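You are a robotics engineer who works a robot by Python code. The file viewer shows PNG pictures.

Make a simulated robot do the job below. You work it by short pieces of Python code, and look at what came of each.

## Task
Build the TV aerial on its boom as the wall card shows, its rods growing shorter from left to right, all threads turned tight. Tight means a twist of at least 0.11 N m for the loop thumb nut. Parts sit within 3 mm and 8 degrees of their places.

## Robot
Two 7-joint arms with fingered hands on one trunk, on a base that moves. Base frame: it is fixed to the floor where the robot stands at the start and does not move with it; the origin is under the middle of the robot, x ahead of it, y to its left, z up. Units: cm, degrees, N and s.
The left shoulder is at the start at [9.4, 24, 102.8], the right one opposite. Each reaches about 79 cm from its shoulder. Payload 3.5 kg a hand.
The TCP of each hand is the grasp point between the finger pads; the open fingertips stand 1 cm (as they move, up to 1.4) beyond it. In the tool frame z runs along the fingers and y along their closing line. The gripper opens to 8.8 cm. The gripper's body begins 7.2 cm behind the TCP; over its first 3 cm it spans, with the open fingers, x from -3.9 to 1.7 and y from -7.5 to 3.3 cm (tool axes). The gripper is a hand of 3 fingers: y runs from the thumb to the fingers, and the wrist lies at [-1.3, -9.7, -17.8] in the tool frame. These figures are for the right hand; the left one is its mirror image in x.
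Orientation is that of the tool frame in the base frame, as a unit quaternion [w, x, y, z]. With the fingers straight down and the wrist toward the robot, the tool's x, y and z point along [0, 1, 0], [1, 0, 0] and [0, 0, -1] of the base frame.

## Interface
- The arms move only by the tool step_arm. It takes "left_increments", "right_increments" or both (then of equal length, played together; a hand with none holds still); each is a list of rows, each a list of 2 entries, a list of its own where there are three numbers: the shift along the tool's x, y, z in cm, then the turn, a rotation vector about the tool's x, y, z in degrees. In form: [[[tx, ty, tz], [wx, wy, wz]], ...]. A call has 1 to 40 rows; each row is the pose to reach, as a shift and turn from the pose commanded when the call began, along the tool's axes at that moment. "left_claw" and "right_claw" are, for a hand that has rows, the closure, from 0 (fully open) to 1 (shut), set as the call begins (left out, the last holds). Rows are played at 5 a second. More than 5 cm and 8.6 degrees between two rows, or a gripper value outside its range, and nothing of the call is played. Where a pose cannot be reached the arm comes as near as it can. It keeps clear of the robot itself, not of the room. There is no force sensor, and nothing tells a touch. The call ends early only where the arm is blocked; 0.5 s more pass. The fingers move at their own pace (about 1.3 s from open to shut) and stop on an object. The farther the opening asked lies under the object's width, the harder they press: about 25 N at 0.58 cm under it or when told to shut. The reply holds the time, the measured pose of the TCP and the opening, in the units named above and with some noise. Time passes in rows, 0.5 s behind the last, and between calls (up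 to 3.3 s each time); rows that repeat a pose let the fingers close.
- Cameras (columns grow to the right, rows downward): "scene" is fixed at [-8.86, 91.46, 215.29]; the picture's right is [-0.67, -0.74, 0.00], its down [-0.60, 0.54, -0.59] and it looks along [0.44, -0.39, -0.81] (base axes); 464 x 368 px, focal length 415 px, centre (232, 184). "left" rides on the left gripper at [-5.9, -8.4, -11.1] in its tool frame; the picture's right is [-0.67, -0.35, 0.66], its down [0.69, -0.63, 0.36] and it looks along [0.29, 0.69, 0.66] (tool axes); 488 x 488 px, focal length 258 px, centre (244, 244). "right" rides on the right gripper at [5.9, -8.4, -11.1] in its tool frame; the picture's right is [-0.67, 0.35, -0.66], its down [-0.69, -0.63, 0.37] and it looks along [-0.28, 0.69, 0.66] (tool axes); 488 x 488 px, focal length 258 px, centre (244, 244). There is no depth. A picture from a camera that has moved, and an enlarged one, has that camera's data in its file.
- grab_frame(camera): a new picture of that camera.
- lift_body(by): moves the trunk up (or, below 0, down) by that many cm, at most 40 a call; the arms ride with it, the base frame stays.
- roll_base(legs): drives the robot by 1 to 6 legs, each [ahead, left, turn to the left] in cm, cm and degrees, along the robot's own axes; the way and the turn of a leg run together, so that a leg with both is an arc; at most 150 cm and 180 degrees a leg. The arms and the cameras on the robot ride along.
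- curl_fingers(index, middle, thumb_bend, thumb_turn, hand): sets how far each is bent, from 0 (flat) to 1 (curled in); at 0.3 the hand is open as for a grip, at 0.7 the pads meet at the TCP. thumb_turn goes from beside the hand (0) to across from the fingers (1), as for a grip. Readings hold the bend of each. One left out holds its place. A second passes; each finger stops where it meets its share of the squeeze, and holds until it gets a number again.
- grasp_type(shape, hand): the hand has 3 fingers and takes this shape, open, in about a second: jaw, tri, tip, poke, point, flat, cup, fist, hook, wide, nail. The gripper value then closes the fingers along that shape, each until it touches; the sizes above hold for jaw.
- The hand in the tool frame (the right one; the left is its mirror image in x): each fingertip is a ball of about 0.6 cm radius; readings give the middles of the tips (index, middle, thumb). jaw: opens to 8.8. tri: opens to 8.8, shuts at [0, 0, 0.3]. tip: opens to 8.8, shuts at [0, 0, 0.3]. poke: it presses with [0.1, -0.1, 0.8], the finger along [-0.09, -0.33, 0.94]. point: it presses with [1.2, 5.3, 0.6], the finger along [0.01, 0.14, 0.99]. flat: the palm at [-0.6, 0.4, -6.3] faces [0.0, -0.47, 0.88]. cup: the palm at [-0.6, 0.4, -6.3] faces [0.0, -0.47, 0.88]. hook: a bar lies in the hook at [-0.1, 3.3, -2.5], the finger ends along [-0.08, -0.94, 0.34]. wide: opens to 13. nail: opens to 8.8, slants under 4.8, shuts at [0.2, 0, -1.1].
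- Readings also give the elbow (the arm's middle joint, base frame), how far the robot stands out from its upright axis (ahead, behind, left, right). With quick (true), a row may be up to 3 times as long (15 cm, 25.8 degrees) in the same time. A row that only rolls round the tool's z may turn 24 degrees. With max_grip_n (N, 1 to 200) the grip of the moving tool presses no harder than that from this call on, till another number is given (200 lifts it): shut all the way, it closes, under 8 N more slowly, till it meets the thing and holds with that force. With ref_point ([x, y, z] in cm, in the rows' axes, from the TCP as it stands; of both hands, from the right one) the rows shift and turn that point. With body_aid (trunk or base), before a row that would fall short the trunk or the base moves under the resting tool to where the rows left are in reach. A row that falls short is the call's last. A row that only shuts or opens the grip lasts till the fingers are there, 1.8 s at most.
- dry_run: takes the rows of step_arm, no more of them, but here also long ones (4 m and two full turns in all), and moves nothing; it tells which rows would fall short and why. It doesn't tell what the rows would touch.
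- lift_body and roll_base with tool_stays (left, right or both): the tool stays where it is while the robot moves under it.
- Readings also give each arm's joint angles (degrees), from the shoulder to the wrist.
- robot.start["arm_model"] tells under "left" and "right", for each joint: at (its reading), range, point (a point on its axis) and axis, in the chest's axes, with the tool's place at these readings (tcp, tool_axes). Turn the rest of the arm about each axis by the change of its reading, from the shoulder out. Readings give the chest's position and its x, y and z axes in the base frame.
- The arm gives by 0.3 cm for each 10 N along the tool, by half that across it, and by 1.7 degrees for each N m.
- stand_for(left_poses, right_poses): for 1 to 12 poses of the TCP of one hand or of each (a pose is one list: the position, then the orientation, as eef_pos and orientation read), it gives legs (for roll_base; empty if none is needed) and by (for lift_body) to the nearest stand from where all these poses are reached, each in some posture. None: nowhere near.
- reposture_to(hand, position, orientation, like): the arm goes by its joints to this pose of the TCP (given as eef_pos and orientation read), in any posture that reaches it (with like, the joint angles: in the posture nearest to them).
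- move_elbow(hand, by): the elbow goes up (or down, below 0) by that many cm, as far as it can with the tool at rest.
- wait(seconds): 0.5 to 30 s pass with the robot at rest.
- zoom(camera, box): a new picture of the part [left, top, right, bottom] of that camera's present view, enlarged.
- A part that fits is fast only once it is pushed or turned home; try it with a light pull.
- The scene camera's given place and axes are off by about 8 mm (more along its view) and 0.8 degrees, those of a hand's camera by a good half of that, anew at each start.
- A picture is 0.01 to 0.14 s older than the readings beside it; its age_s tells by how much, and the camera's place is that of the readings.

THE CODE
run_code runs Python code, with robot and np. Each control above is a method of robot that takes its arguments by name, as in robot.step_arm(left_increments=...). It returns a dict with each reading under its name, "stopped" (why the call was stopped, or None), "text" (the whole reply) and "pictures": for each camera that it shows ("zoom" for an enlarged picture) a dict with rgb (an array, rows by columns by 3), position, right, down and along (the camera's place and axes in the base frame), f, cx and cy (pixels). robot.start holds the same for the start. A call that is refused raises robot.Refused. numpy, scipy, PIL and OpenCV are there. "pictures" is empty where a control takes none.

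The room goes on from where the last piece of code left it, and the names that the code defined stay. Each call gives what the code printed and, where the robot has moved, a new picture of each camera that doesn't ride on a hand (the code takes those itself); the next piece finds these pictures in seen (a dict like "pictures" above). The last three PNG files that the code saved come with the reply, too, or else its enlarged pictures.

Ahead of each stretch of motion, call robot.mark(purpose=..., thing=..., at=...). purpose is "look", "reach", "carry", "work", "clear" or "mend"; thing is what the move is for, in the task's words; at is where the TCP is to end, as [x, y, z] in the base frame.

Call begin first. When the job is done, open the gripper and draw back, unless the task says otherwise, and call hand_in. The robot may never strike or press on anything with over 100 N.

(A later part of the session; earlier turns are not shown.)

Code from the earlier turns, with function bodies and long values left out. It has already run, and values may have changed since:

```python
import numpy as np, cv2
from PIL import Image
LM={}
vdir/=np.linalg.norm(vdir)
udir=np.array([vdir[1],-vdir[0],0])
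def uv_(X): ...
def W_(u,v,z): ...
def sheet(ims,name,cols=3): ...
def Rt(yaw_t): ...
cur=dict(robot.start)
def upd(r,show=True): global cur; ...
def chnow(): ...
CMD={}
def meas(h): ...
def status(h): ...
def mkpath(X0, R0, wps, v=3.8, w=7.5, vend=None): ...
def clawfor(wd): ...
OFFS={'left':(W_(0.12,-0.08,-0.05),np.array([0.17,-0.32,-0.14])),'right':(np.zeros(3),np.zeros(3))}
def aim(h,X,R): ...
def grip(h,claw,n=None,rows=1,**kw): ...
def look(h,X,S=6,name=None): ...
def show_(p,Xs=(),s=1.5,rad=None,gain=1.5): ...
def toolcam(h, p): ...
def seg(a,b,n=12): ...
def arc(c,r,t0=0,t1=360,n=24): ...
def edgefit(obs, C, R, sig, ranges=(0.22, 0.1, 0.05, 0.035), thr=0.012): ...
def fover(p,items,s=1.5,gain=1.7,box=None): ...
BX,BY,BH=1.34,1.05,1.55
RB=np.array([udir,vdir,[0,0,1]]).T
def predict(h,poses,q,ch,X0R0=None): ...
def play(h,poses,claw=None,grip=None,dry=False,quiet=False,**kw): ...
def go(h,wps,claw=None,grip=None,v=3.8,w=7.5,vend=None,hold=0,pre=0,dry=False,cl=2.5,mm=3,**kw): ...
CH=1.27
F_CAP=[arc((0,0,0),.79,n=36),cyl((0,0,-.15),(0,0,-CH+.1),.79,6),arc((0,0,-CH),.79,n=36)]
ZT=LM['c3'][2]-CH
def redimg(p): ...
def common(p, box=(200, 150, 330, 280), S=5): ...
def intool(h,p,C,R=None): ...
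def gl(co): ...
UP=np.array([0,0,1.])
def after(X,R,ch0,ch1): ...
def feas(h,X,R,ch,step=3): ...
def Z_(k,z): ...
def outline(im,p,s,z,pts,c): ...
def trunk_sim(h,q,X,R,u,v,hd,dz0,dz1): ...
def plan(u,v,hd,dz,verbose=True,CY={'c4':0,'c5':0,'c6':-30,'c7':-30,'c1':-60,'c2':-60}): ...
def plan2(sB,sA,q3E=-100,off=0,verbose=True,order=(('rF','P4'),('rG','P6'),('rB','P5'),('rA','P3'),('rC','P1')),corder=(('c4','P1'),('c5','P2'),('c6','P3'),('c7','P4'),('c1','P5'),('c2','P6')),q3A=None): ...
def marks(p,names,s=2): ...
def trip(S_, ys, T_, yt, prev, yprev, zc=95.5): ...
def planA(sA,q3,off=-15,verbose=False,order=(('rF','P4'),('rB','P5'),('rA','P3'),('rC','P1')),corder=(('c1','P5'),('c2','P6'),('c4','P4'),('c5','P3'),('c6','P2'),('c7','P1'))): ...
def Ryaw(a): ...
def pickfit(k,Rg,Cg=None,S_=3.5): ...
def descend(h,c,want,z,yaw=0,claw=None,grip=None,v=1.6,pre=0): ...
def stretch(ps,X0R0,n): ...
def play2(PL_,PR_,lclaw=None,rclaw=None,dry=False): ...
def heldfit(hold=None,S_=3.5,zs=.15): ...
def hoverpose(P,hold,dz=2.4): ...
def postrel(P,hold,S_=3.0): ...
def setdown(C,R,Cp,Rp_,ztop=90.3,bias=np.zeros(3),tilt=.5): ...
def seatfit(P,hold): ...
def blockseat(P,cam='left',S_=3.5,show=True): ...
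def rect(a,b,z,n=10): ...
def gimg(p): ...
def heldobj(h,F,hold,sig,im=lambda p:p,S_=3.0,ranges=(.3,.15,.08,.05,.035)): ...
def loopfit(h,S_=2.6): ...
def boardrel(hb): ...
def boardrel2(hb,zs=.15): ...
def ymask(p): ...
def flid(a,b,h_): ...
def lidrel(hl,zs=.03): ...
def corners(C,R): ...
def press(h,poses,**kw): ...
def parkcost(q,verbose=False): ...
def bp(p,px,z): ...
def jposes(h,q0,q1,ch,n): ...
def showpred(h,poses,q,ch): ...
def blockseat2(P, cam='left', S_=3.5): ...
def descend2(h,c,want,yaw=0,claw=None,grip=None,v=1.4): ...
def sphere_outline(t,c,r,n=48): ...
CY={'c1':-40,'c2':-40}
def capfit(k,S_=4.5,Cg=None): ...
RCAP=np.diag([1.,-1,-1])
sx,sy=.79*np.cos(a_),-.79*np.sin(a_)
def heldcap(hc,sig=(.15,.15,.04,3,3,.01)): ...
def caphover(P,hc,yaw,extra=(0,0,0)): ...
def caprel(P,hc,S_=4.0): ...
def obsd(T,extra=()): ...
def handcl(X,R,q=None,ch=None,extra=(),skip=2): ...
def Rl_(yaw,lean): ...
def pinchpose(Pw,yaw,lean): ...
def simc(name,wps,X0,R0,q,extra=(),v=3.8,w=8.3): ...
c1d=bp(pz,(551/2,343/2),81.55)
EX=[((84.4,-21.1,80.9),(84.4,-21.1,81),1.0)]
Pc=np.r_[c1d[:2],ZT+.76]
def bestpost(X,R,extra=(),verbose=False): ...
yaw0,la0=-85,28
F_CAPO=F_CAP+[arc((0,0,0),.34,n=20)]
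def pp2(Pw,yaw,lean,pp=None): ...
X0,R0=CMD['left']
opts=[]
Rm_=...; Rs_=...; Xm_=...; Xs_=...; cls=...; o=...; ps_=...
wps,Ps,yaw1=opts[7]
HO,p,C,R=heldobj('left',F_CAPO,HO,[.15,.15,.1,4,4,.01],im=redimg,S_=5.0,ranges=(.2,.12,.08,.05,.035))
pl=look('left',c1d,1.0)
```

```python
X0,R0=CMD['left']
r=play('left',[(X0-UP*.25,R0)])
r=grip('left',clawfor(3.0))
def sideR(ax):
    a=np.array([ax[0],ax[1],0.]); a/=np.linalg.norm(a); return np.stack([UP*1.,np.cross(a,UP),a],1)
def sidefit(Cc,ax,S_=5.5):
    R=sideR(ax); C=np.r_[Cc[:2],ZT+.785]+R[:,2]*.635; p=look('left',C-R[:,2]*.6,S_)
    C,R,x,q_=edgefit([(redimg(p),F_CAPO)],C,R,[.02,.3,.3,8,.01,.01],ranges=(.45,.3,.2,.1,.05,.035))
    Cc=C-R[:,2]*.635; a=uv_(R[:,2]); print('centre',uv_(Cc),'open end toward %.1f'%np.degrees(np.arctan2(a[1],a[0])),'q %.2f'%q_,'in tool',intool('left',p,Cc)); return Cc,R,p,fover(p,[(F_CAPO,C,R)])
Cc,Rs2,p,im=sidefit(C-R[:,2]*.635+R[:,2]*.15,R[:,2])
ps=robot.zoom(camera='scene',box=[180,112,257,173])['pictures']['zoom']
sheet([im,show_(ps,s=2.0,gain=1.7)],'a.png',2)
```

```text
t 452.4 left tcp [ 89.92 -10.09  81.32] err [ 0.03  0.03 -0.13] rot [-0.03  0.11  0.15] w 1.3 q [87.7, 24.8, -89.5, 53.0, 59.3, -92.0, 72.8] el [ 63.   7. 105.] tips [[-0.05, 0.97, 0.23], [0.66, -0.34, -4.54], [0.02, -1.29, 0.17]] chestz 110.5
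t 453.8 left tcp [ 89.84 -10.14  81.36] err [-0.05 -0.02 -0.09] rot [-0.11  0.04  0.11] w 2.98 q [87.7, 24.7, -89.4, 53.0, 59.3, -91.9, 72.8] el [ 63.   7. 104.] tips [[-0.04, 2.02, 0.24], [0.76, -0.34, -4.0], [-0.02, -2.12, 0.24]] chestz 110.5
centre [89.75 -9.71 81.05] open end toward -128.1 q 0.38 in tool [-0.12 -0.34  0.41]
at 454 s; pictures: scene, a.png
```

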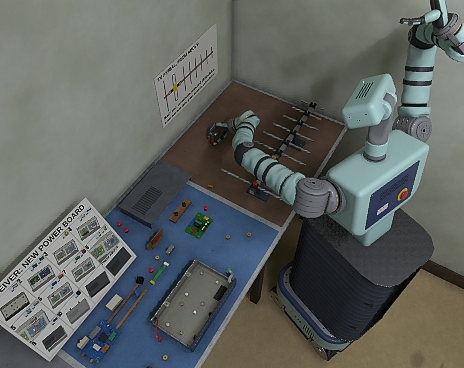

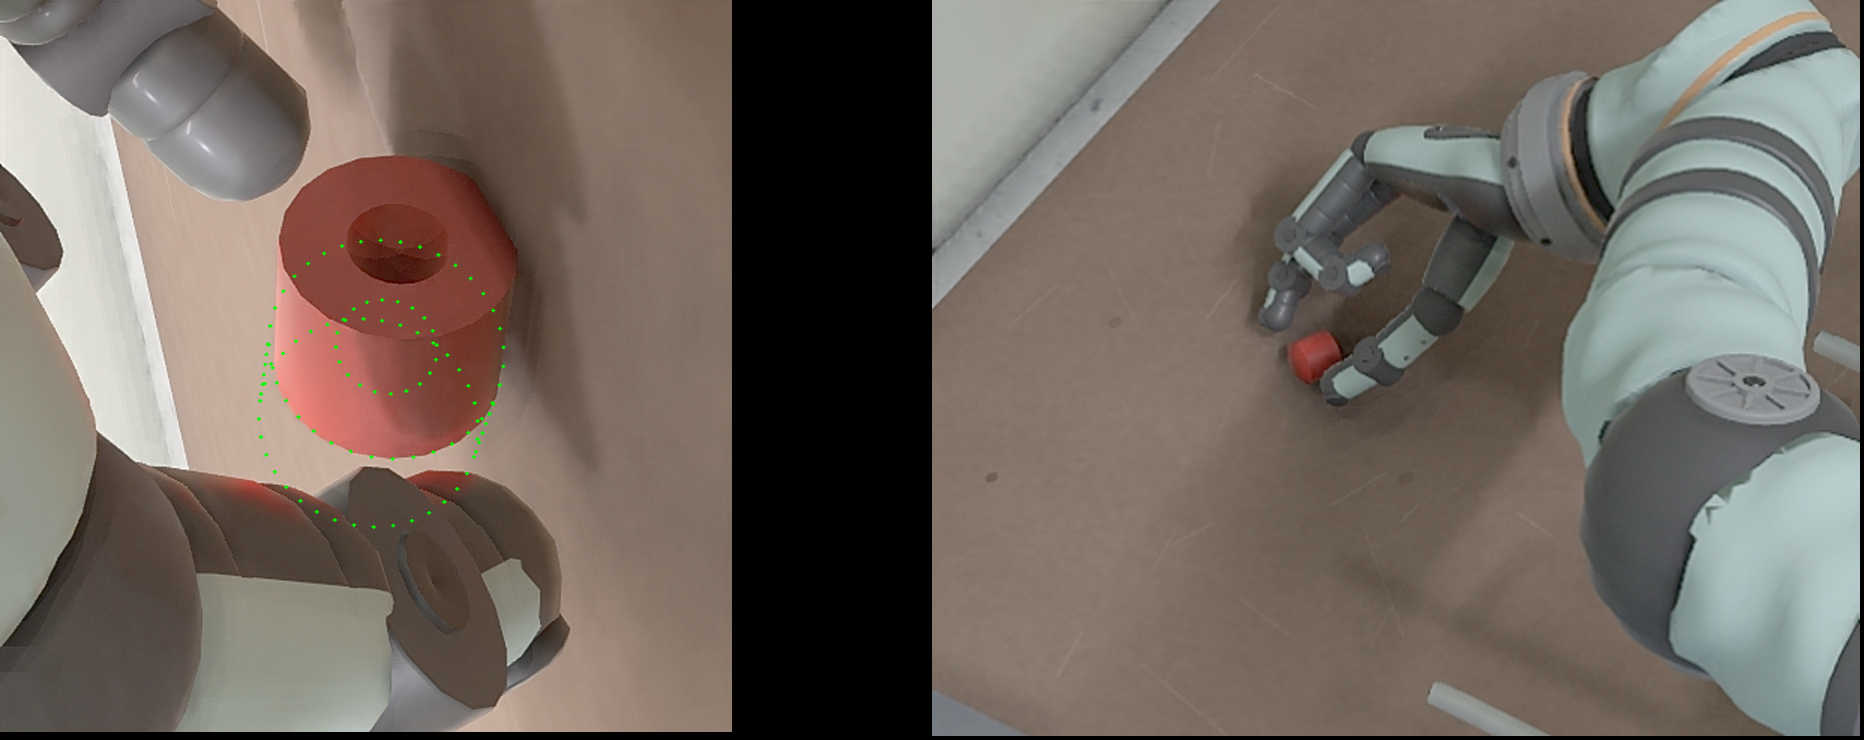

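```python
def sidefit(Cc,ax,S_=5.5,h0=.72,spread=.5):
    R0_=sideR(ax); p=look('left',np.r_[Cc[:2],ZT+h0],S_); pr_=redimg(p); res=[]
    for a in(-spread,0,spread):
        for b in(-spread,0,spread):
            C=np.r_[Cc[:2],ZT+h0]+R0_[:,2]*(.635+a)+R0_[:,1]*b
            C,R,x,q_=edgefit([(pr_,F_CAPO)],C,R0_,[.08,.3,.3,10,.01,.01],ranges=(.35,.2,.1,.05,.035)); res.append((q_,C,R))
    q_,C,R=max(res,key=lambda a:a[0])
    Cc=C-R[:,2]*.635; a=uv_(R[:,2]); print('centre',uv_(Cc),'open end toward %.1f'%np.degrees(np.arctan2(a[1],a[0])),'q %.2f'%q_,'in tool',intool('left',p,Cc)); return Cc,R,p,fover(p,[(F_CAPO,C,R)])
Cc,Rs2,p,im=sidefit(W_(89.9,-10.3,0),W_(-.43,-.9,0))
Image.fromarray(im).save('a.png')
```

```text
centre [ 89.54 -10.38  80.89] open end toward -114.6 q 0.67 in tool [-0.72 -0.24  0.  ]
at 454 s; pictures: a.png
```

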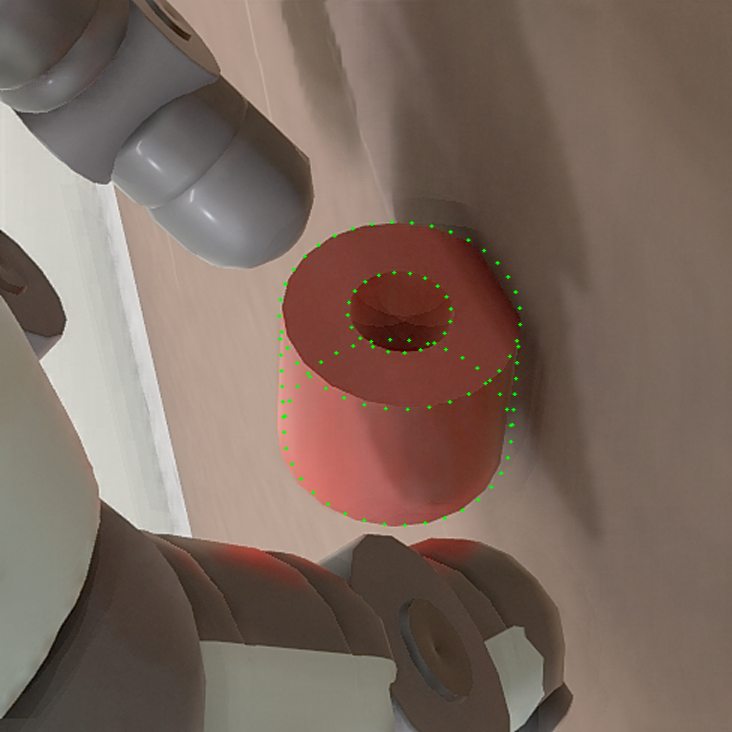

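```python
X0,R0=CMD['left']; PP=np.array([-.08,-.04,.27])
Pw=np.r_[Cc[:2],ZT+.9]-Rs2[:,2]*.12+W_(.12,.05,0)
wps=[pp2(Pw+UP*.25,yaw1,-25,PP)+(0,),pp2(Pw+UP*.25,yaw1,0,PP)+(0,),pp2(Pw+UP*.2,yaw1,22,PP)+(0,),pp2(Pw,yaw1,43,PP)+(0,)]
simc('back',wps,X0,R0,np.array(cur['left_joint angles']),EX,w=8.4)
robot.mark(purpose='mend',thing='fallen red cap',at=[float(v) for v in wps[-1][0]])
r=go('left',wps,w=8.4,cl=-2)
Cc,Rs2,p,im=sidefit(Cc,Rs2[:,2],spread=.3)
cpin=intool('left',p,Cc-Rs2[:,2]*.13); print('offset (u,v,z)',uv_(CMD['left'][1]@(cpin-PP)),'tip heights',[round(float((meas('left')[0]+meas('left')[1]@np.array(t))[2]-ZT),2) for t in cur['left_fingertips']])
Image.fromarray(im).save('a.png')
```

```text
back     n13 q [64, 43, -47, 50, 119, -45, 16] m45 err0.0 dq10 |q6|min 43 clear 1.6 (sphere 2, row 12)
t 457.7 left tcp [ 89.81 -10.15  81.31] err [-0.04 -0.13 -0.01] rot [ 0.08 -0.15  0.33] w 3.01 q [63.4, 43.7, -47.2, 52.0, 118.9, -44.7, 16.2] el [63. 21. 99.] tips [[-0.04, 2.02, 0.24], [0.76, -0.34, -4.0], [-0.02, -2.12, 0.24]] chestz 110.51
centre [ 89.77 -10.04  81.01] open end toward -115.2 q 0.55 in tool [ 0.08 -0.12  0.07]
offset (u,v,z) [0.08 0.38 0.04] tip heights [0.89, 3.43, 0.86]
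at 458 s; pictures: scene, a.png
```

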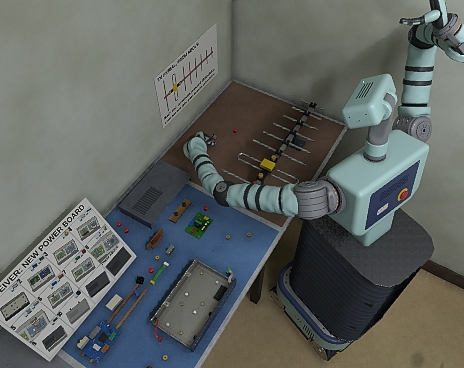

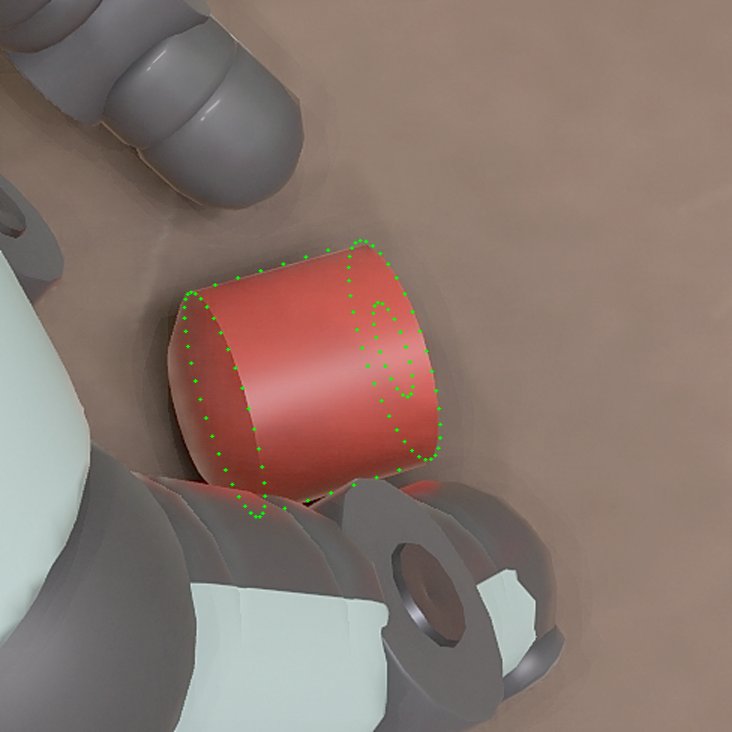

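```python
X0,R0=CMD['left']
r=play('left',[(X0+W_(.08,.36,-.08),R0)])
Cc,Rs2,p,im=sidefit(Cc,Rs2[:,2],spread=.2)
cpin=intool('left',p,Cc-Rs2[:,2]*.13); off=uv_(CMD['left'][1]@(cpin-PP)); print('offset (u,v,z)',off,'tip heights',[round(float((meas('left')[0]+meas('left')[1]@np.array(t))[2]-ZT),2) for t in cur['left_fingertips']])
assert np.abs(off).max()<.25
hold0=intool('left',p,Cc+Rs2[:,2]*.635,Rs2)
r=grip('left',1.0,4)
HO,p,C,R=heldobj('left',F_CAP,hold0,[.1,.15,.1,4,2,.01],im=redimg,S_=5.0,ranges=(.2,.12,.08,.05,.035))
sheet([im,fover(p,[(F_CAP,C,R)])],'a.png',2)
```

```text
t 458.4 left tcp [89.97 -9.7  81.24] err [ 0.04 -0.04 -0.  ] rot [ 0.11 -0.09  0.15] w 3.01 q [63.1, 43.9, -46.9, 52.0, 119.2, -44.9, 15.9] el [62. 21. 99.] tips [[-0.04, 2.02, 0.24], [0.76, -0.34, -4.0], [-0.02, -2.12, 0.24]] chestz 110.51
centre [89.65 -9.96 81.03] open end toward -115.1 q 0.64 in tool [-0.19 -0.05  0.23]
offset (u,v,z) [0.02 0.07 0.11] tip heights [0.82, 3.36, 0.8]
t 459.7 left tcp [89.99 -9.69 81.26] err [ 0.06 -0.03  0.02] rot [ 0.08 -0.15  0.33] w 1.18 q [63.1, 43.9, -46.8, 51.9, 119.2, -45.0, 15.8] el [62. 21. 99.] tips [[-0.07, 0.86, 0.36], [0.75, -0.35, -4.13], [-0.05, -1.5, 0.31]] chestz 110.51
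held [-0.63 -0.27  0.65] change [-0.    0.22 -0.03  3.03 -0.74  0.  ] q 0.42 up axis [-0.38 -0.93 -0.01]
at 460 s; pictures: scene, a.png
```

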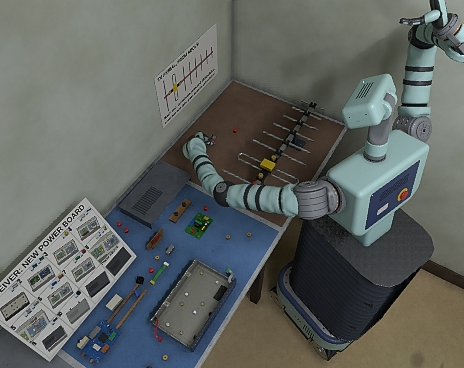

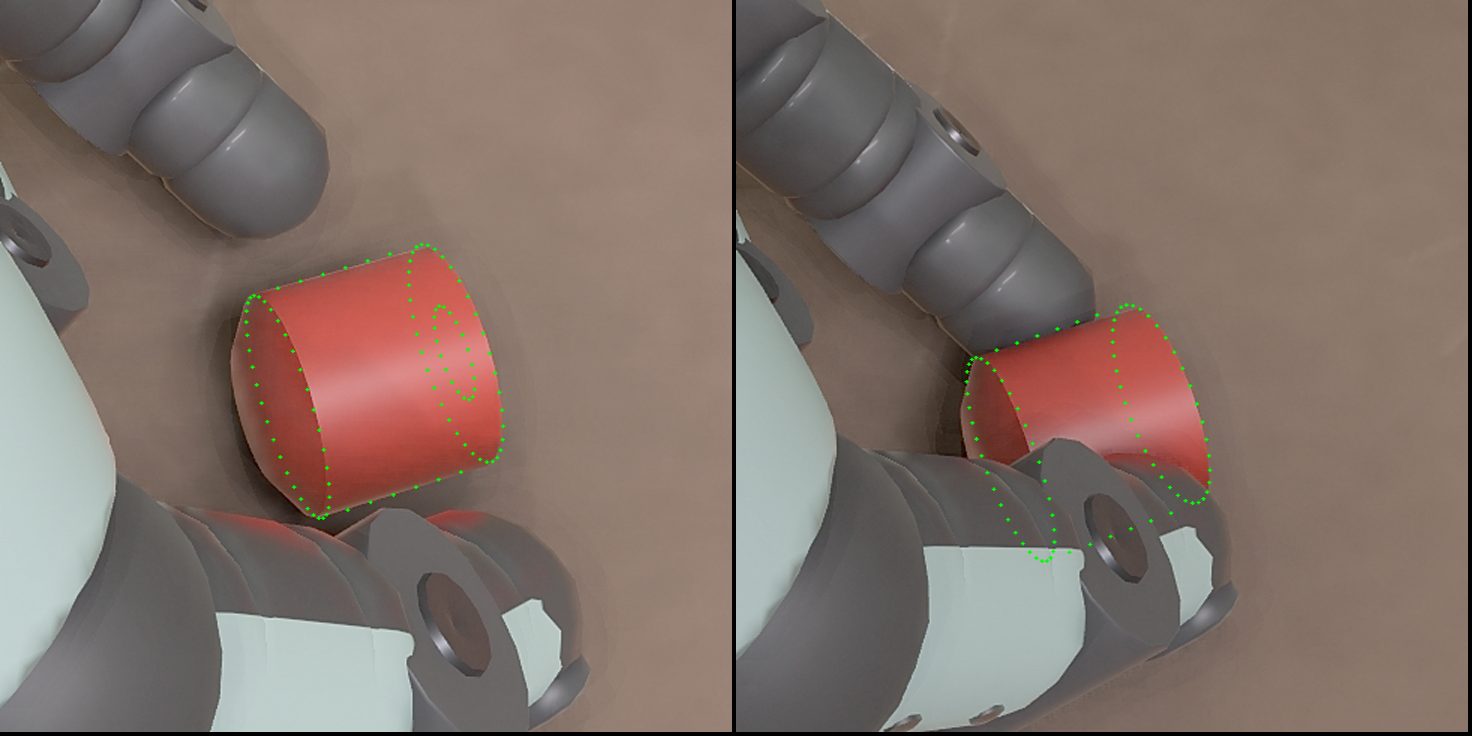

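```python
X0,R0=CMD['left']; PPh=HO[0]-HO[1][:,2]*.74; Pw=X0+R0@PPh
def zz(P,h): return np.r_[P[:2],ZT+h]
Xe,Re=pp2(zz(Pw,.74+.1),yaw1,-46.5); print('end axis',uv_(Re@HO[1][:,2]).round(2),'pinch',PPh)
wps=[pp2(zz(Pw,1.35),yaw1,28)+(0,),pp2(zz(Pw,1.45),yaw1,0)+(0,),pp2(zz(Pw,1.35),yaw1,-30)+(0,),(Xe,Re,0)]
simc('flip2',wps,X0,R0,np.array(cur['left_joint angles']),EX,w=8.4)
robot.mark(purpose='mend',thing='fallen red cap',at=[float(v) for v in Xe])
r=go('left',wps,w=8.4,cl=-2)
HO,p,C,R=heldobj('left',F_CAP,HO,[.1,.15,.1,4,4,.01],im=redimg,S_=5.0,ranges=(.2,.12,.08,.05,.035))
print('open end height',C[2]-ZT)
Image.fromarray(fover(p,[(F_CAP,C,R)])).save('a.png')
```

```text
end axis [ 0.05 -0.02 -1.  ] pinch [-0.1  -0.31  0.13]
flip2    n13 q [89, 25, -92, 53, 61, -89, 73] m48 err0.0 dq10 |q6|min 42 clear 1.3 (sphere 5, row 12)
t 463.2 left tcp [89.83 -9.76 81.22] err [-0.02  0.08 -0.06] rot [ 0.02 -0.19 -0.24] w 0.94 q [89.0, 25.9, -92.4, 54.5, 61.7, -90.1, 74.5] el [ 63.   7. 105.] tips [[-0.1, 0.87, 0.41], [0.68, -0.32, -4.37], [-0.08, -1.3, 0.17]] chestz 110.62
held [-0.61 -0.4   0.65] change [-0.02  0.13 -0.02 -3.5   0.   -0.  ] q 0.45 up axis [-0.  0. -1.]
open end height 0.18251866216968438
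at 463 s; pictures: scene, a.png
```

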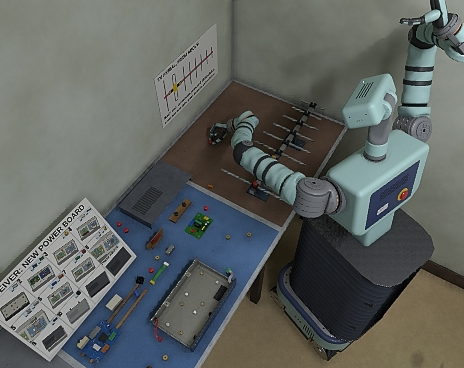

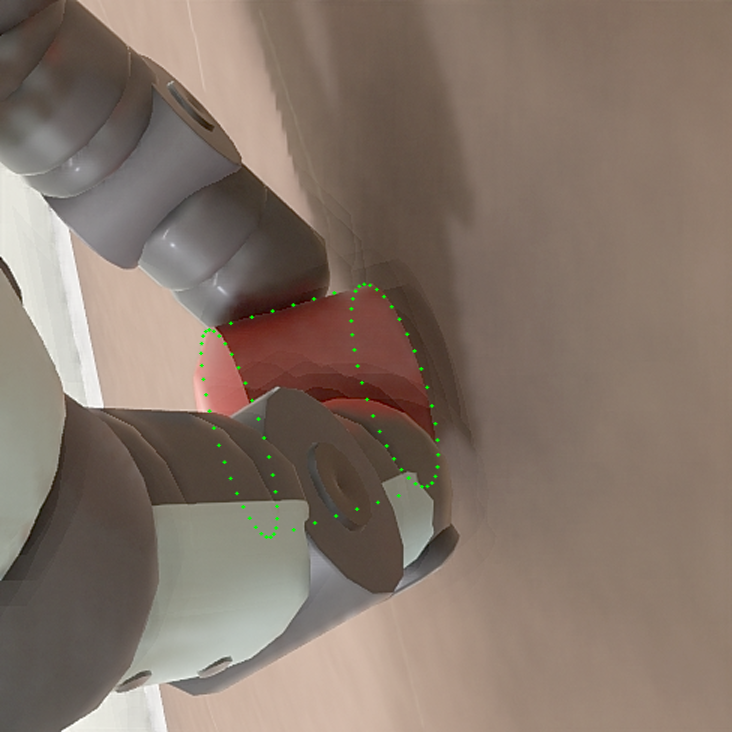

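```python
X0,R0=CMD['left']; Cg=np.r_[C[:2],81.55]
r=play('left',[(X0-UP*.1,R0)]); r=grip('left',clawfor(3.2))
X0,R0=CMD['left']; CY['c1']=-32
Xh,Rh=aim('left',Z_('c1',85.0)*[0,0,1]+Cg*[1,1,0],Rt(CY['c1']))
wps=[(X0+UP*1.8,Rl_(yaw1-2,-36),1),(Xh,Rh,0)]
simc('up',wps,X0,R0,np.array(cur['left_joint angles']),EX,w=8.4)
robot.mark(purpose='mend',thing='fallen red cap',at=[float(v) for v in Xh])
r=go('left',wps,w=8.4,cl=-2)
r=upd(robot.grasp_type(shape='tri',hand='left'),False); status('left')
C,c,p,im=capfit('c1',4.5,Cg); LM['c1']=C.copy()
pl=look('left',LM['c1'],1.0)
sheet([im,show_(pl,s=1.5)],'a.png',2)
```

```text
t 463.6 left tcp [90.01 -9.84 81.06] err [ 0.16  0.   -0.12] rot [ 0.02 -0.19 -0.24] w 0.94 q [88.9, 25.8, -92.4, 54.1, 61.6, -89.8, 74.3] el [ 63.   7. 105.] tips [[-0.1, 0.87, 0.41], [0.68, -0.32, -4.37], [-0.08, -1.3, 0.17]] chestz 110.62
t 465.0 left tcp [90.   -9.85 81.06] err [ 0.16 -0.01 -0.12] rot [ 0.02 -0.19 -0.24] w 3.16 q [88.9, 25.8, -92.4, 54.1, 61.6, -89.8, 74.3] el [ 63.   7. 105.] tips [[0.02, 2.26, 0.46], [0.7, -0.37, -3.98], [0.07, -2.31, 0.23]] chestz 110.62
up       n7 q [84, 50, -75, 70, 81, -56, 52] m52 err0.0 dq7 |q6|min 56 clear 2.1 (sphere 5, row 0)
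t 467.4 left tcp [89.28 -9.49 85.04] err [-0.08 -0.02 -0.01] rot [-0.02  0.11 -0.02] w 3.17 q [83.8, 50.6, -75.3, 71.7, 80.3, -56.6, 53.5] el [ 65.  20. 108.] tips [[0.02, 2.26, 0.46], [0.7, -0.37, -3.98], [0.07, -2.31, 0.23]] chestz 110.56
t 468.3 left tcp [89.29 -9.49 85.04] err [-0.07 -0.02 -0.01] rot [ 0.07  0.18 -0.02] w 8.48 q [83.8, 50.6, -75.3, 71.7, 80.3, -56.6, 53.5] el [ 65.  20. 108.] tips [[-0.72, 4.78, 0.38], [0.75, 4.58, 0.39], [-0.05, -5.0, 0.11]] chestz 110.56
c1 [89.75 -9.31 81.55] q 0.82 in tool [0.19 0.28 3.23]
at 468 s; pictures: scene, a.png
```

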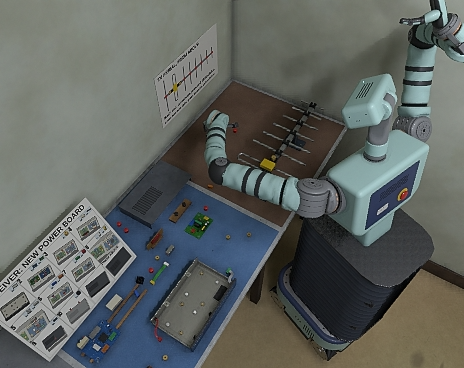

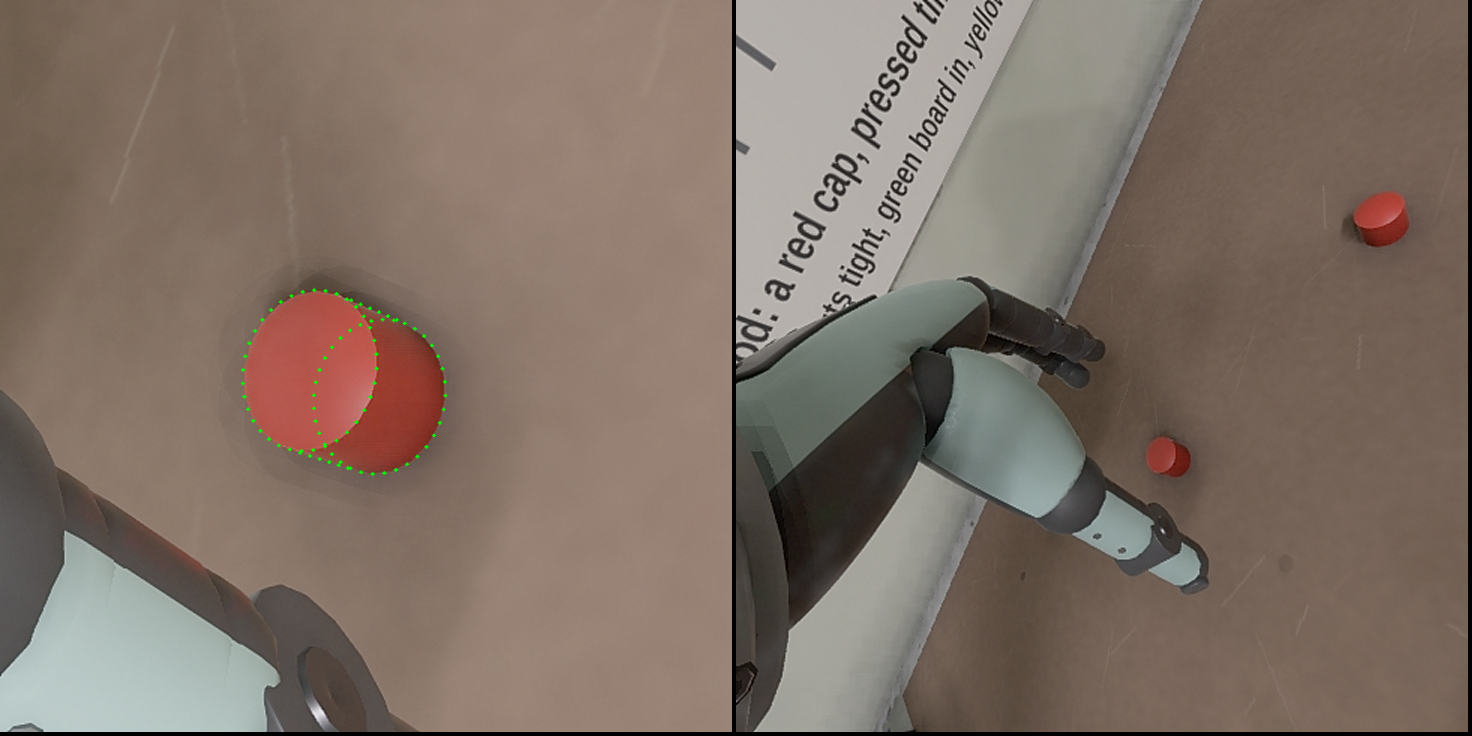

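```python
TC=toolcam('left',p)['position']
def fixz(c,zt): return TC+(c-TC)*(zt-TC[2])/(c[2]-TC[2])
def capfit2(k,S_=4.5,Cg=None):
    C,c,p,im=capfit(k,S_,Cg)
    C2,R2,x,q_=edgefit([(redimg(p),F_CAP)],C,RB,[.4,.4,.5,.01,.01,.01],ranges=(.08,.05,.035,.035)); cs=intool('left',p,C2)[2]
    zs=[c[2],meas('left')[0][2]-81.55,CMD['left'][0][2]+OFFS['left'][0][2]-81.55,cs]; z=np.mean(zs[:3]); c=fixz(c,z)
    print('   depth: picture %.2f reading %.2f command %.2f size %.2f'%tuple(zs),'-> in tool',c); return C,c,p,im
C,c,p,im=capfit2('c1',4.5,C)
robot.mark(purpose='reach',thing='red cap',at=[float(v) for v in Z_('c1',81.38)])
r=descend2('left',c,(-0.03,0.08,-0.17),0,claw=clawfor(2.9),grip=5,v=1.2)
C,c,p,im=capfit2('c1',5.5,C)
Image.fromarray(im).save('a.png')
```

```text
c1 [89.75 -9.31 81.55] q 0.81 in tool [0.19 0.28 3.23]
   depth: picture 3.23 reading 3.49 command 3.45 size 3.24 -> in tool [0.25 0.38 3.39]
t 469.8 left tcp [89.77 -9.39 81.55] err [-0.01 -0.01  0.06] rot [ 0.07  0.18 -0.02] w 3.01 q [80.7, 47.7, -75.5, 67.4, 77.4, -52.5, 51.3] el [ 64.  19. 106.] tips [[-0.64, 2.09, 0.38], [0.85, 1.98, 0.29], [0.03, -2.31, 0.14]] chestz 110.56
c1 [89.76 -9.36 81.55] q 0.83 in tool [-0.08 -0.05 -0.3 ]
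   depth: picture -0.30 reading 0.00 command -0.11 size -0.23 -> in tool [ 0.01  0.08 -0.13]
at 470 s; pictures: scene, a.png
```

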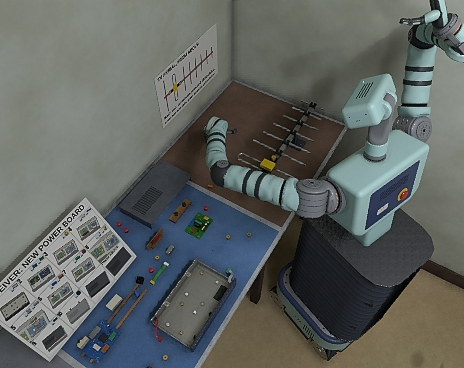

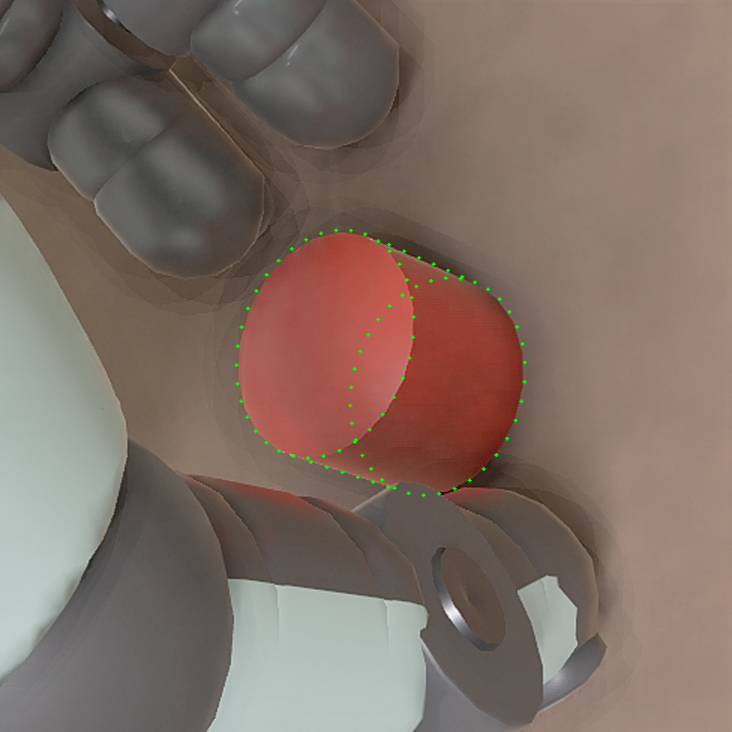

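```python
r=grip('left',1.0,5)
F_CAPH=[arc((0,0,0),.79,-25,-5,5),arc((0,0,0),.79,-195,-150,9),arc((0,0,-CH),.79,-205,-150,10),seg((sx,sy,-.25),(sx,sy,-1.15),8)]
HC,p,C,R=heldcap((c,RCAP)); im0=fover(p,[(F_CAPH,C,R)]); A0=common(p,box=(225,215,335,305),S=6)
X0,R0=CMD['left']
robot.mark(purpose='carry',thing='red cap',at=[float(v) for v in Z_('P5',91.5)])
r=go('left',[(X0+UP*1.2,R0,0)],v=.8)
HC1,p,C,R=heldcap(HC); im1=fover(p,[(F_CAPH,C,R)]); A1=common(p,box=(225,215,335,305),S=6)
sheet([im0,im1],'a.png',2)
```

```text
t 471.1 left tcp [89.76 -9.36 81.56] err [-0.02  0.02  0.07] rot [ 0.07  0.18 -0.02] w 0.81 q [80.7, 47.8, -75.5, 67.5, 77.4, -52.5, 51.3] el [ 64.  19. 106.] tips [[-0.72, 0.79, 0.34], [0.67, 1.14, 0.41], [0.01, -1.29, 0.19]] chestz 110.56
held [-0.   -0.09 -0.13] change [-0.01  0.17 -0.01  1.86  0.66  0.  ] q 0.91 up axis [ 0.03 -0.01  1.  ]
   tilt [ 1.9 -0.7 -0. ]
t 472.2 left tcp [89.67 -9.4  82.84] err [-0.11 -0.02  0.15] rot [ 0.07  0.18 -0.02] w 0.8 q [81.6, 48.6, -75.1, 68.6, 78.5, -54.0, 51.6] el [ 65.  19. 107.] tips [[-0.72, 0.79, 0.34], [0.68, 0.99, 0.4], [0.01, -1.29, 0.19]] chestz 110.56
held [-0.03 -0.1  -0.13] change [-0.03  0.    0.    0.48  2.51  0.  ] q 0.84 up axis [0.06 0.02 1.  ]
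   tilt [ 2.3 -3.2 -0. ]
at 472 s; pictures: scene, a.png
```

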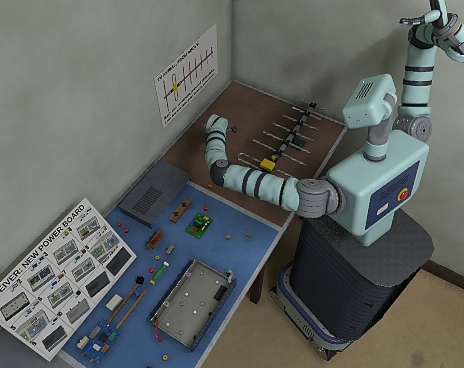

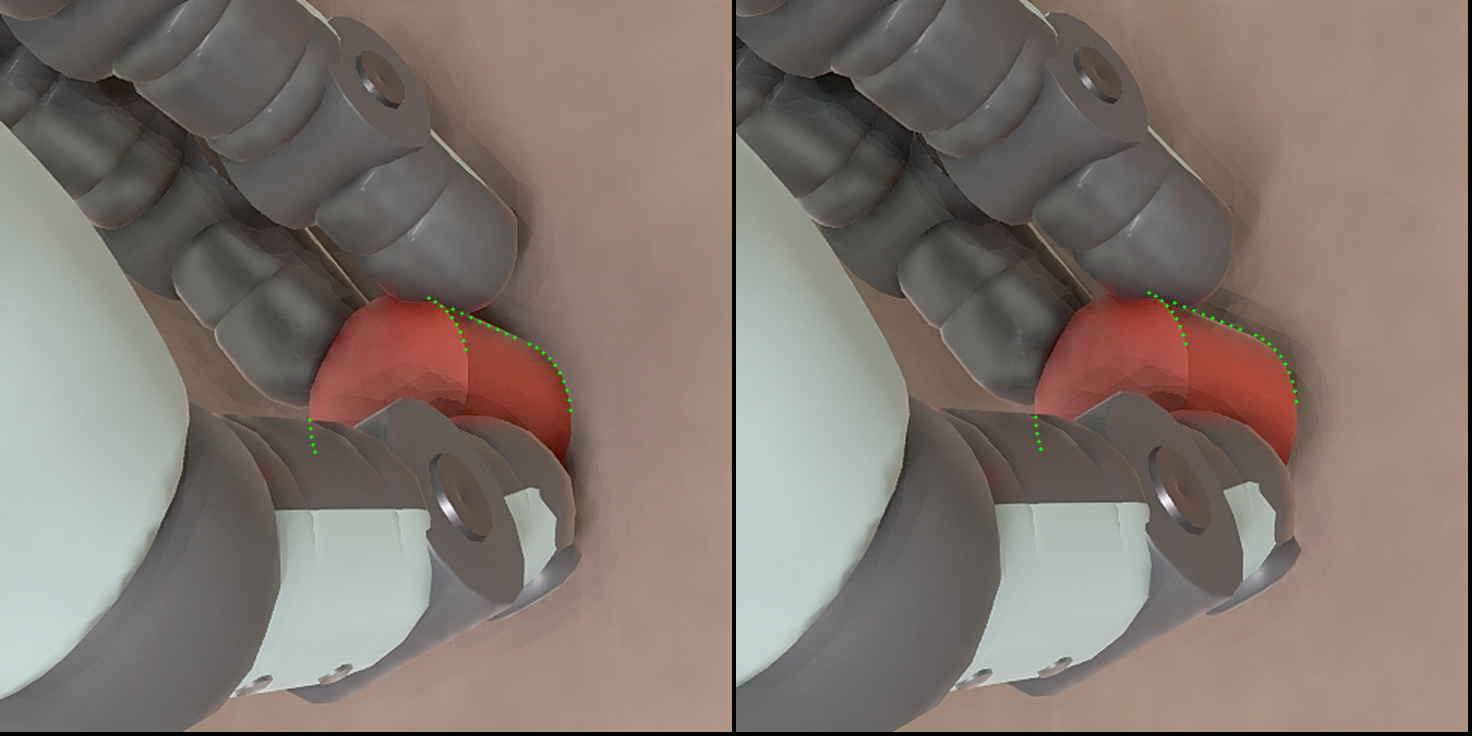

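```python
F_CAPH=[arc((0,0,0),.79,-195,-30,26),arc((0,0,-CH),.79,-205,-150,10),seg((sx,sy,-.25),(sx,sy,-1.15),8)]
HC1,p,C,R=heldcap((c,RCAP),sig=(.15,.15,.02,3,3,.01)); 
r=upd(robot.wait(seconds=2),False); status('left')
HC2,p,C,R=heldcap((c,RCAP),sig=(.15,.15,.02,3,3,.01)); A2=common(p,box=(225,215,335,305),S=6)
def redc(A):
    a=A.astype(np.float32); m=(a[...,0]/(a[...,1]+a[...,2]+8))>0.95; ys,xs=np.nonzero(m); return len(xs),xs.mean().round(1),ys.mean().round(1),xs.min(),xs.max(),ys.min()
print(redc(A0),redc(A1),redc(A2))
sheet([A0,A1,A2],'a.png',3)
```

```text
held [-0.03 -0.11 -0.13] change [-0.04  0.18 -0.    1.53  3.2   0.  ] q 0.93 up axis [0.04 0.03 1.  ]
   tilt [ 1.5 -3.2 -0. ]
t 474.2 left tcp [89.66 -9.4  82.83] err [-0.12 -0.03  0.14] rot [ 0.07  0.18 -0.02] w 0.82 q [81.6, 48.6, -75.1, 68.6, 78.4, -54.0, 51.6] el [ 65.  19. 107.] tips [[-0.75, 0.77, 0.42], [0.76, 1.02, 0.38], [0.03, -1.18, 0.24]] chestz 110.56
held [ 0.   -0.06 -0.13] change [-0.    0.14 -0.    1.35  1.84  0.  ] q 0.93 up axis [0.03 0.01 1.  ]
   tilt [ 1.4 -1.8 -0. ]
(16171, np.float64(222.3), np.float64(449.7), np.int64(117), np.int64(328), np.int64(336)) (15921, np.float64(229.4), np.float64(449.1), np.int64(83), np.int64(332), np.int64(384)) (15434, np.float64(223.0), np.float64(447.4), np.int64(118), np.int64(326), np.int64(383))
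at 474 s; pictures: scene, a.png
```

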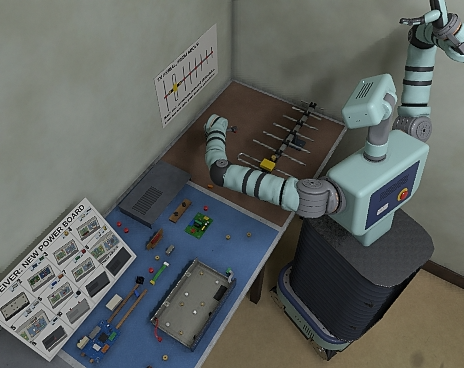

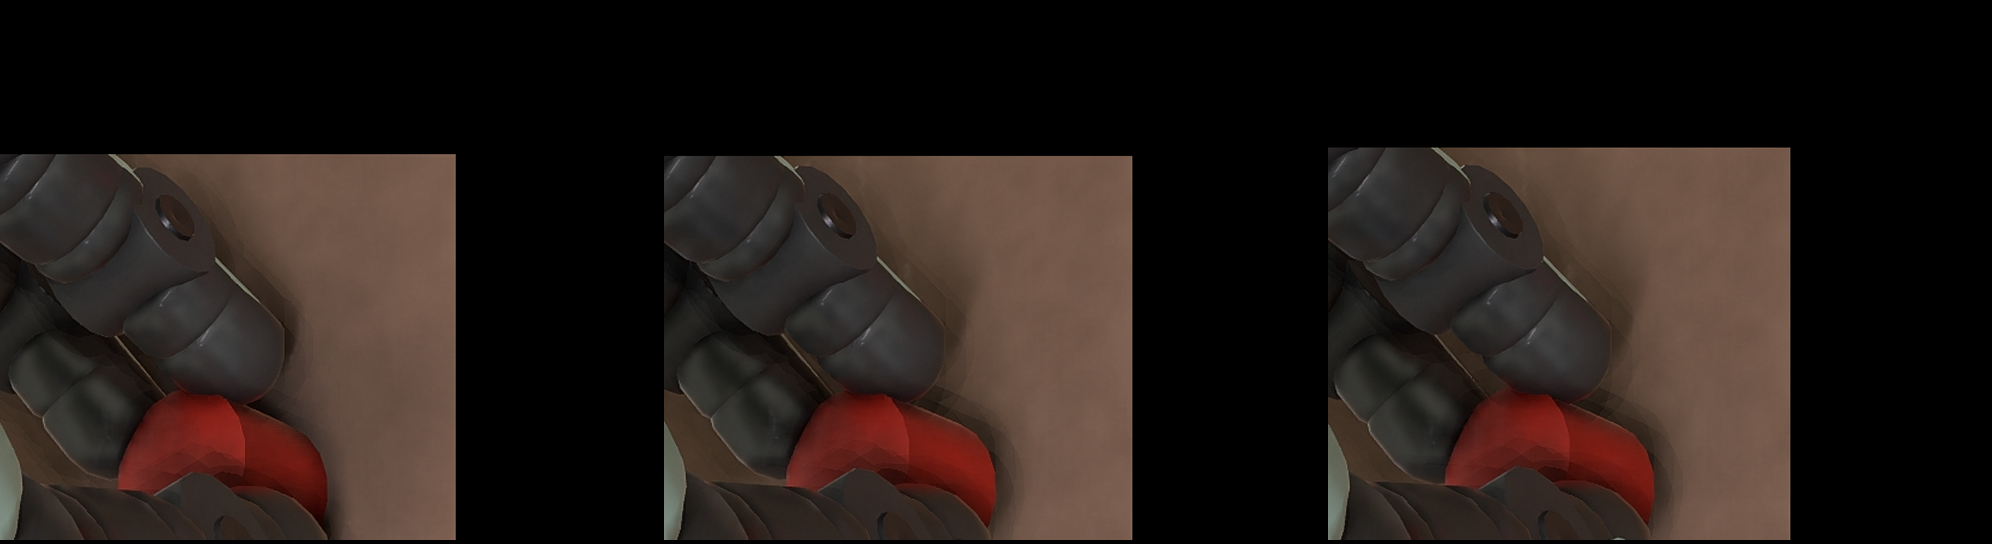

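```python
HC=HC2
def errguess(P): return {'P6':(-.12,.05,-.2),'P5':(-.1,.1,-.2)}.get(P,(-.1,.08,-.15))
X0,R0=CMD['left']; Xh,Rh=caphover('P5',HC,-65,(0,0,-.1))
wps=[(X0+UP*11.5,R0,7),(Xh+UP*2.8,Rh,2.2),(Xh,Rh,0)]
simc('carry',wps,X0,R0,np.array(cur['left_joint angles']),v=4,w=8)
r=go('left',wps,v=4.0,w=8)
HC,C,R,Cq,im=caprel('P5',HC)
Image.fromarray(im).save('a.png')
```

```text
carry    n15 q [103, 14, -76, 76, 84, -70, 66] m37 err0.0 dq5 |q6|min 56 clear 2.2 (sphere 5, row 14)
t 478.2 left tcp [ 58.92 -38.62  92.92] err [0.1  0.1  0.05] rot [-0.02 -0.15 -0.17] w 0.82 q [103.8, 14.2, -76.5, 76.1, 84.6, -70.0, 66.9] el [ 60.  -1. 112.] tips [[-0.81, 0.81, 0.38], [0.76, 1.02, 0.38], [0.03, -1.18, 0.24]] chestz 110.55
held [ 0.01 -0.06 -0.14] change [0.01 0.   0.01 2.37 0.76 0.  ] q 0.89 up axis [ 0.03 -0.03  1.  ]
   tilt [ 2.4 -0.8 -0. ]
P5 block [ 58.79 -38.87  90.26] q 0.75 post-block [ 0.  0. -0.] cap bottom - tip [0.16 0.19 0.46]
at 478 s; pictures: scene, a.png
```

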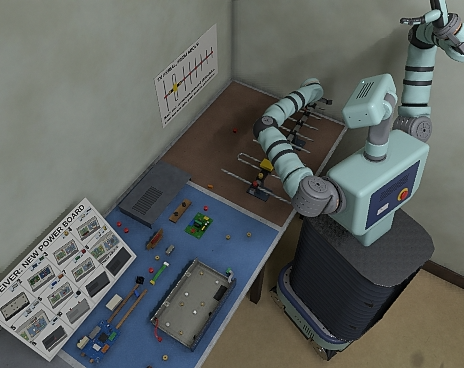

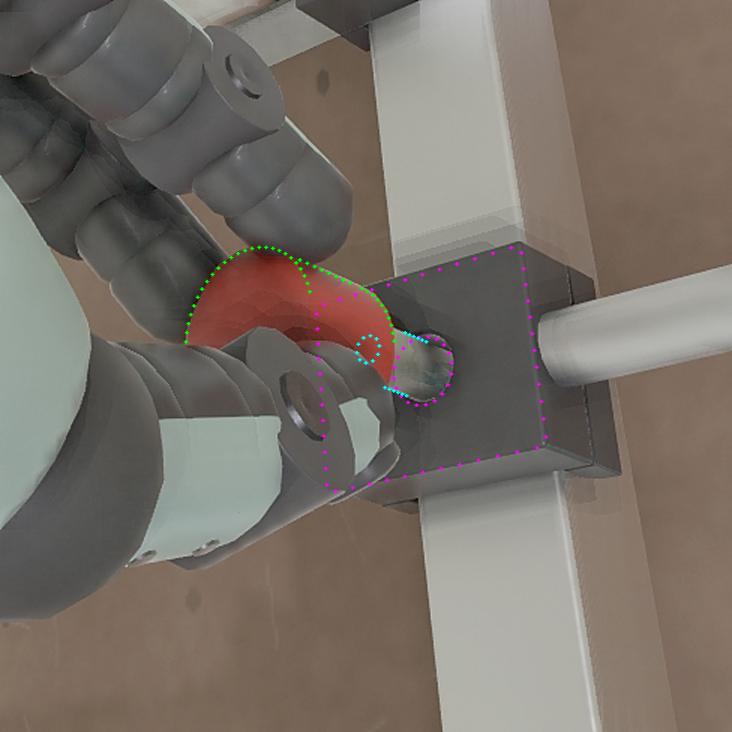

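```python
def capdown(C,R,Cq,gap=.2):
    X0,R0=CMD['left']; bot=C-R[:,2]*CH; d=Cq-bot; dz=d[2]+gap; d[2]=0; d*=1.05
    return play('left',[(X0+d,R0),(X0+d-UP*.3,R0),(X0+d+UP*(dz*.68),R0),(X0+d+UP*dz,R0)])
print(cur['chest axes'][2])
r=capdown(C,R,Cq)
print(cur['chest axes'][2])
def capseat(P,S_=4.5,F=None,held=False):
    # gap between cap and block from one hand-camera picture; the cap is taken to stand on the post's axis
    p=look('left',LM[P]-UP*.4,S_); Fb=rect(BX,BY,0,14); F=F or F_CAP
    Cb,Rb,x,q_=edgefit([(p,Fb)],Z_(P,90.26),RB,[.25,.25,.003,.2,.2,1.5],ranges=(.35,.2,.1,.05,.035)); res=[]
    for g in(0,.15,.3,.5):
        Cc,Rc,x,q2=edgefit([(redimg(p),F)],Cb+UP*(CH+g),RB,[.015,.015,.3,.7,.7,.01],ranges=(.1,.05,.035)); res.append((q2,Cc,Rc))
    q2,Cc,Rc=max(res,key=lambda a:a[0]); gap=Cc[2]-CH-Cb[2]
    print(P,'block',uv_(Cb),'q %.2f'%q_,'cap off',uv_(Cc-Cb)[:2],'gap %.2f'%gap,'q %.2f'%q2,'cap in tool',intool('left',p,Cc))
    return gap,Cc,p,fover(p,[(F,Cc,Rc),(Fb,Cb,Rb)])
gap,Cc,p,im=capseat('P5')
HC3,p,C,R=heldcap(HC)
Image.fromarray(im).save('a.png')
```

```text
[0.1935, -0.0165, 0.981]
t 479.4 left tcp [ 58.76 -38.91  91.67] err [0.12 0.02 0.04] rot [-0.02 -0.15 -0.17] w 0.72 q [102.7, 13.4, -77.2, 75.7, 82.9, -69.1, 67.2] el [ 60.  -1. 112.] tips [[-0.81, 0.81, 0.38], [0.85, 0.99, 0.3], [-0.05, -1.32, 0.26]] chestz 110.55
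[0.1935, -0.0166, 0.981]
P5 block [ 58.75 -38.58  90.26] q 0.64 cap off [-0.01 -0.01] gap 0.13 q 0.27 cap in tool [ 0.11 -0.32 -0.1 ]
held [-0.02 -0.09 -0.14] change [-0.04  0.03  0.   -0.28 -0.68  0.  ] q 0.80 up axis [ 0.01 -0.03  1.  ]
   tilt [ 2.1 -0.1  0. ]
at 479 s; pictures: scene, a.png
```

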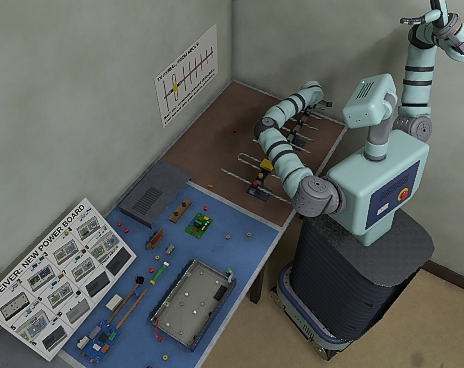

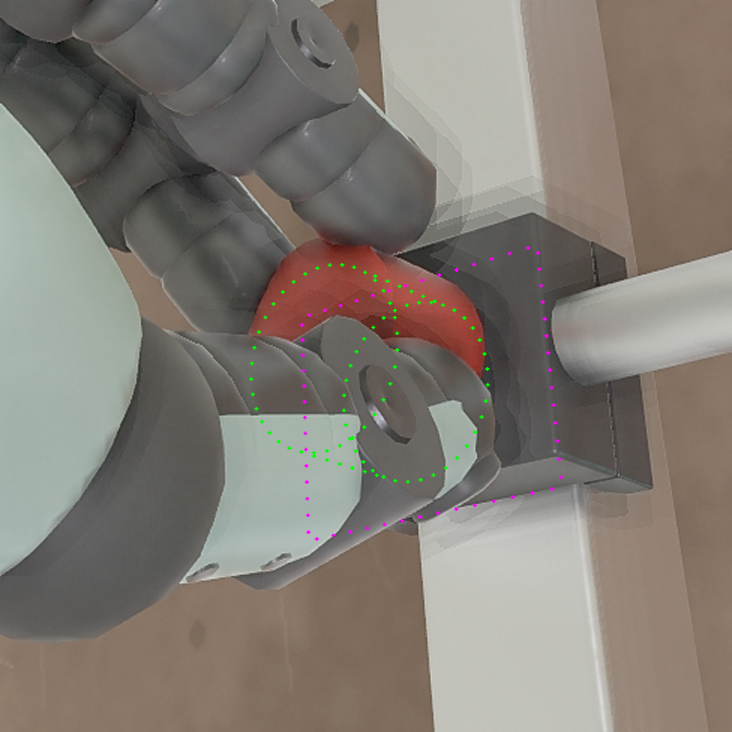

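```python
F_BLKV=[seg((-BX,-BY,0),(-BX,BY,0),16),seg((-BX,-BY,0),(0.2,-BY,0),10),seg((-BX,BY,0),(0.6,BY,0),12),seg((-BX,BY,0),(-BX,BY,-1.5),8),seg((-BX,-BY,0),(-BX,-BY,-1.5),6),seg((-BX,-BY,-1.55),(-BX,BY,-1.55),10),seg((-.8,BY,-1.03),(.5,BY,-1.03),6)]
def blockfit(p,P,Fb=None):
    Fb=Fb or F_BLKV; res=[]
    for du,dv in((0,0),(.2,0),(-.2,0),(0,.2),(0,-.2)):
        Cb,Rb,x,q_=edgefit([(p,Fb)],Z_(P,90.26)+W_(du,dv,0),RB,[.25,.25,.003,.2,.2,1.5],ranges=(.2,.1,.05,.035)); res.append((q_,Cb,Rb))
    return max(res,key=lambda a:a[0])
def capseat(P,S_=4.5,F=None):
    p=look('left',LM[P]-UP*.4,S_); F=F or F_CAP; q_,Cb,Rb=blockfit(p,P); res=[]
    for g in(0,.15,.3,.5):
        Cc,Rc,x,q2=edgefit([(redimg(p),F)],Cb+UP*(CH+g),RB,[.015,.015,.3,.7,.7,.01],ranges=(.1,.05,.035)); res.append((q2,Cc,Rc))
    q2,Cc,Rc=max(res,key=lambda a:a[0]); gap=Cc[2]-CH-Cb[2]
    print(P,'block',uv_(Cb),'q %.2f'%q_,'cap off',uv_(Cc-Cb)[:2],'gap %.2f'%gap,'q %.2f'%q2,'cap in tool',intool('left',p,Cc))
    return gap,Cc,p,fover(p,[(F,Cc,Rc),(F_BLKV,Cb,Rb)])
gap,Cc,p,im0=capseat('P5')
X0,R0=CMD['left']; XCAP=X0.copy()
robot.mark(purpose='work',thing='red cap',at=[float(v) for v in Z_('P5',92.3)])
r=play('left',[(X0,R0),(X0+UP*.8,R0),(X0+UP*1.45,R0)],claw=clawfor(2.4))
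gap,Cc,p,im=capseat('P5')
sheet([im0,im],'a.png',2)
```

```text
P5 block [ 58.74 -38.89  90.26] q 0.85 cap off [0.01 0.01] gap 0.10 q 0.38 cap in tool [-0.   -0.05 -0.08]
t 481.4 left tcp [ 58.67 -38.95  93.06] err [ 0.02 -0.03 -0.02] rot [ 0.09 -0.11 -0.17] w 2.23 q [104.0, 13.7, -76.3, 75.6, 84.7, -70.3, 66.9] el [ 60.  -1. 112.] tips [[-0.75, 1.72, 0.43], [0.76, 1.83, 0.37], [-0.06, -1.93, 0.3]] chestz 110.56
P5 block [ 58.77 -38.78  90.26] q 0.84 cap off [0.   0.01] gap 0.11 q 0.52 cap in tool [ 0.03 -0.1   1.28]
at 481 s; pictures: scene, a.png
```

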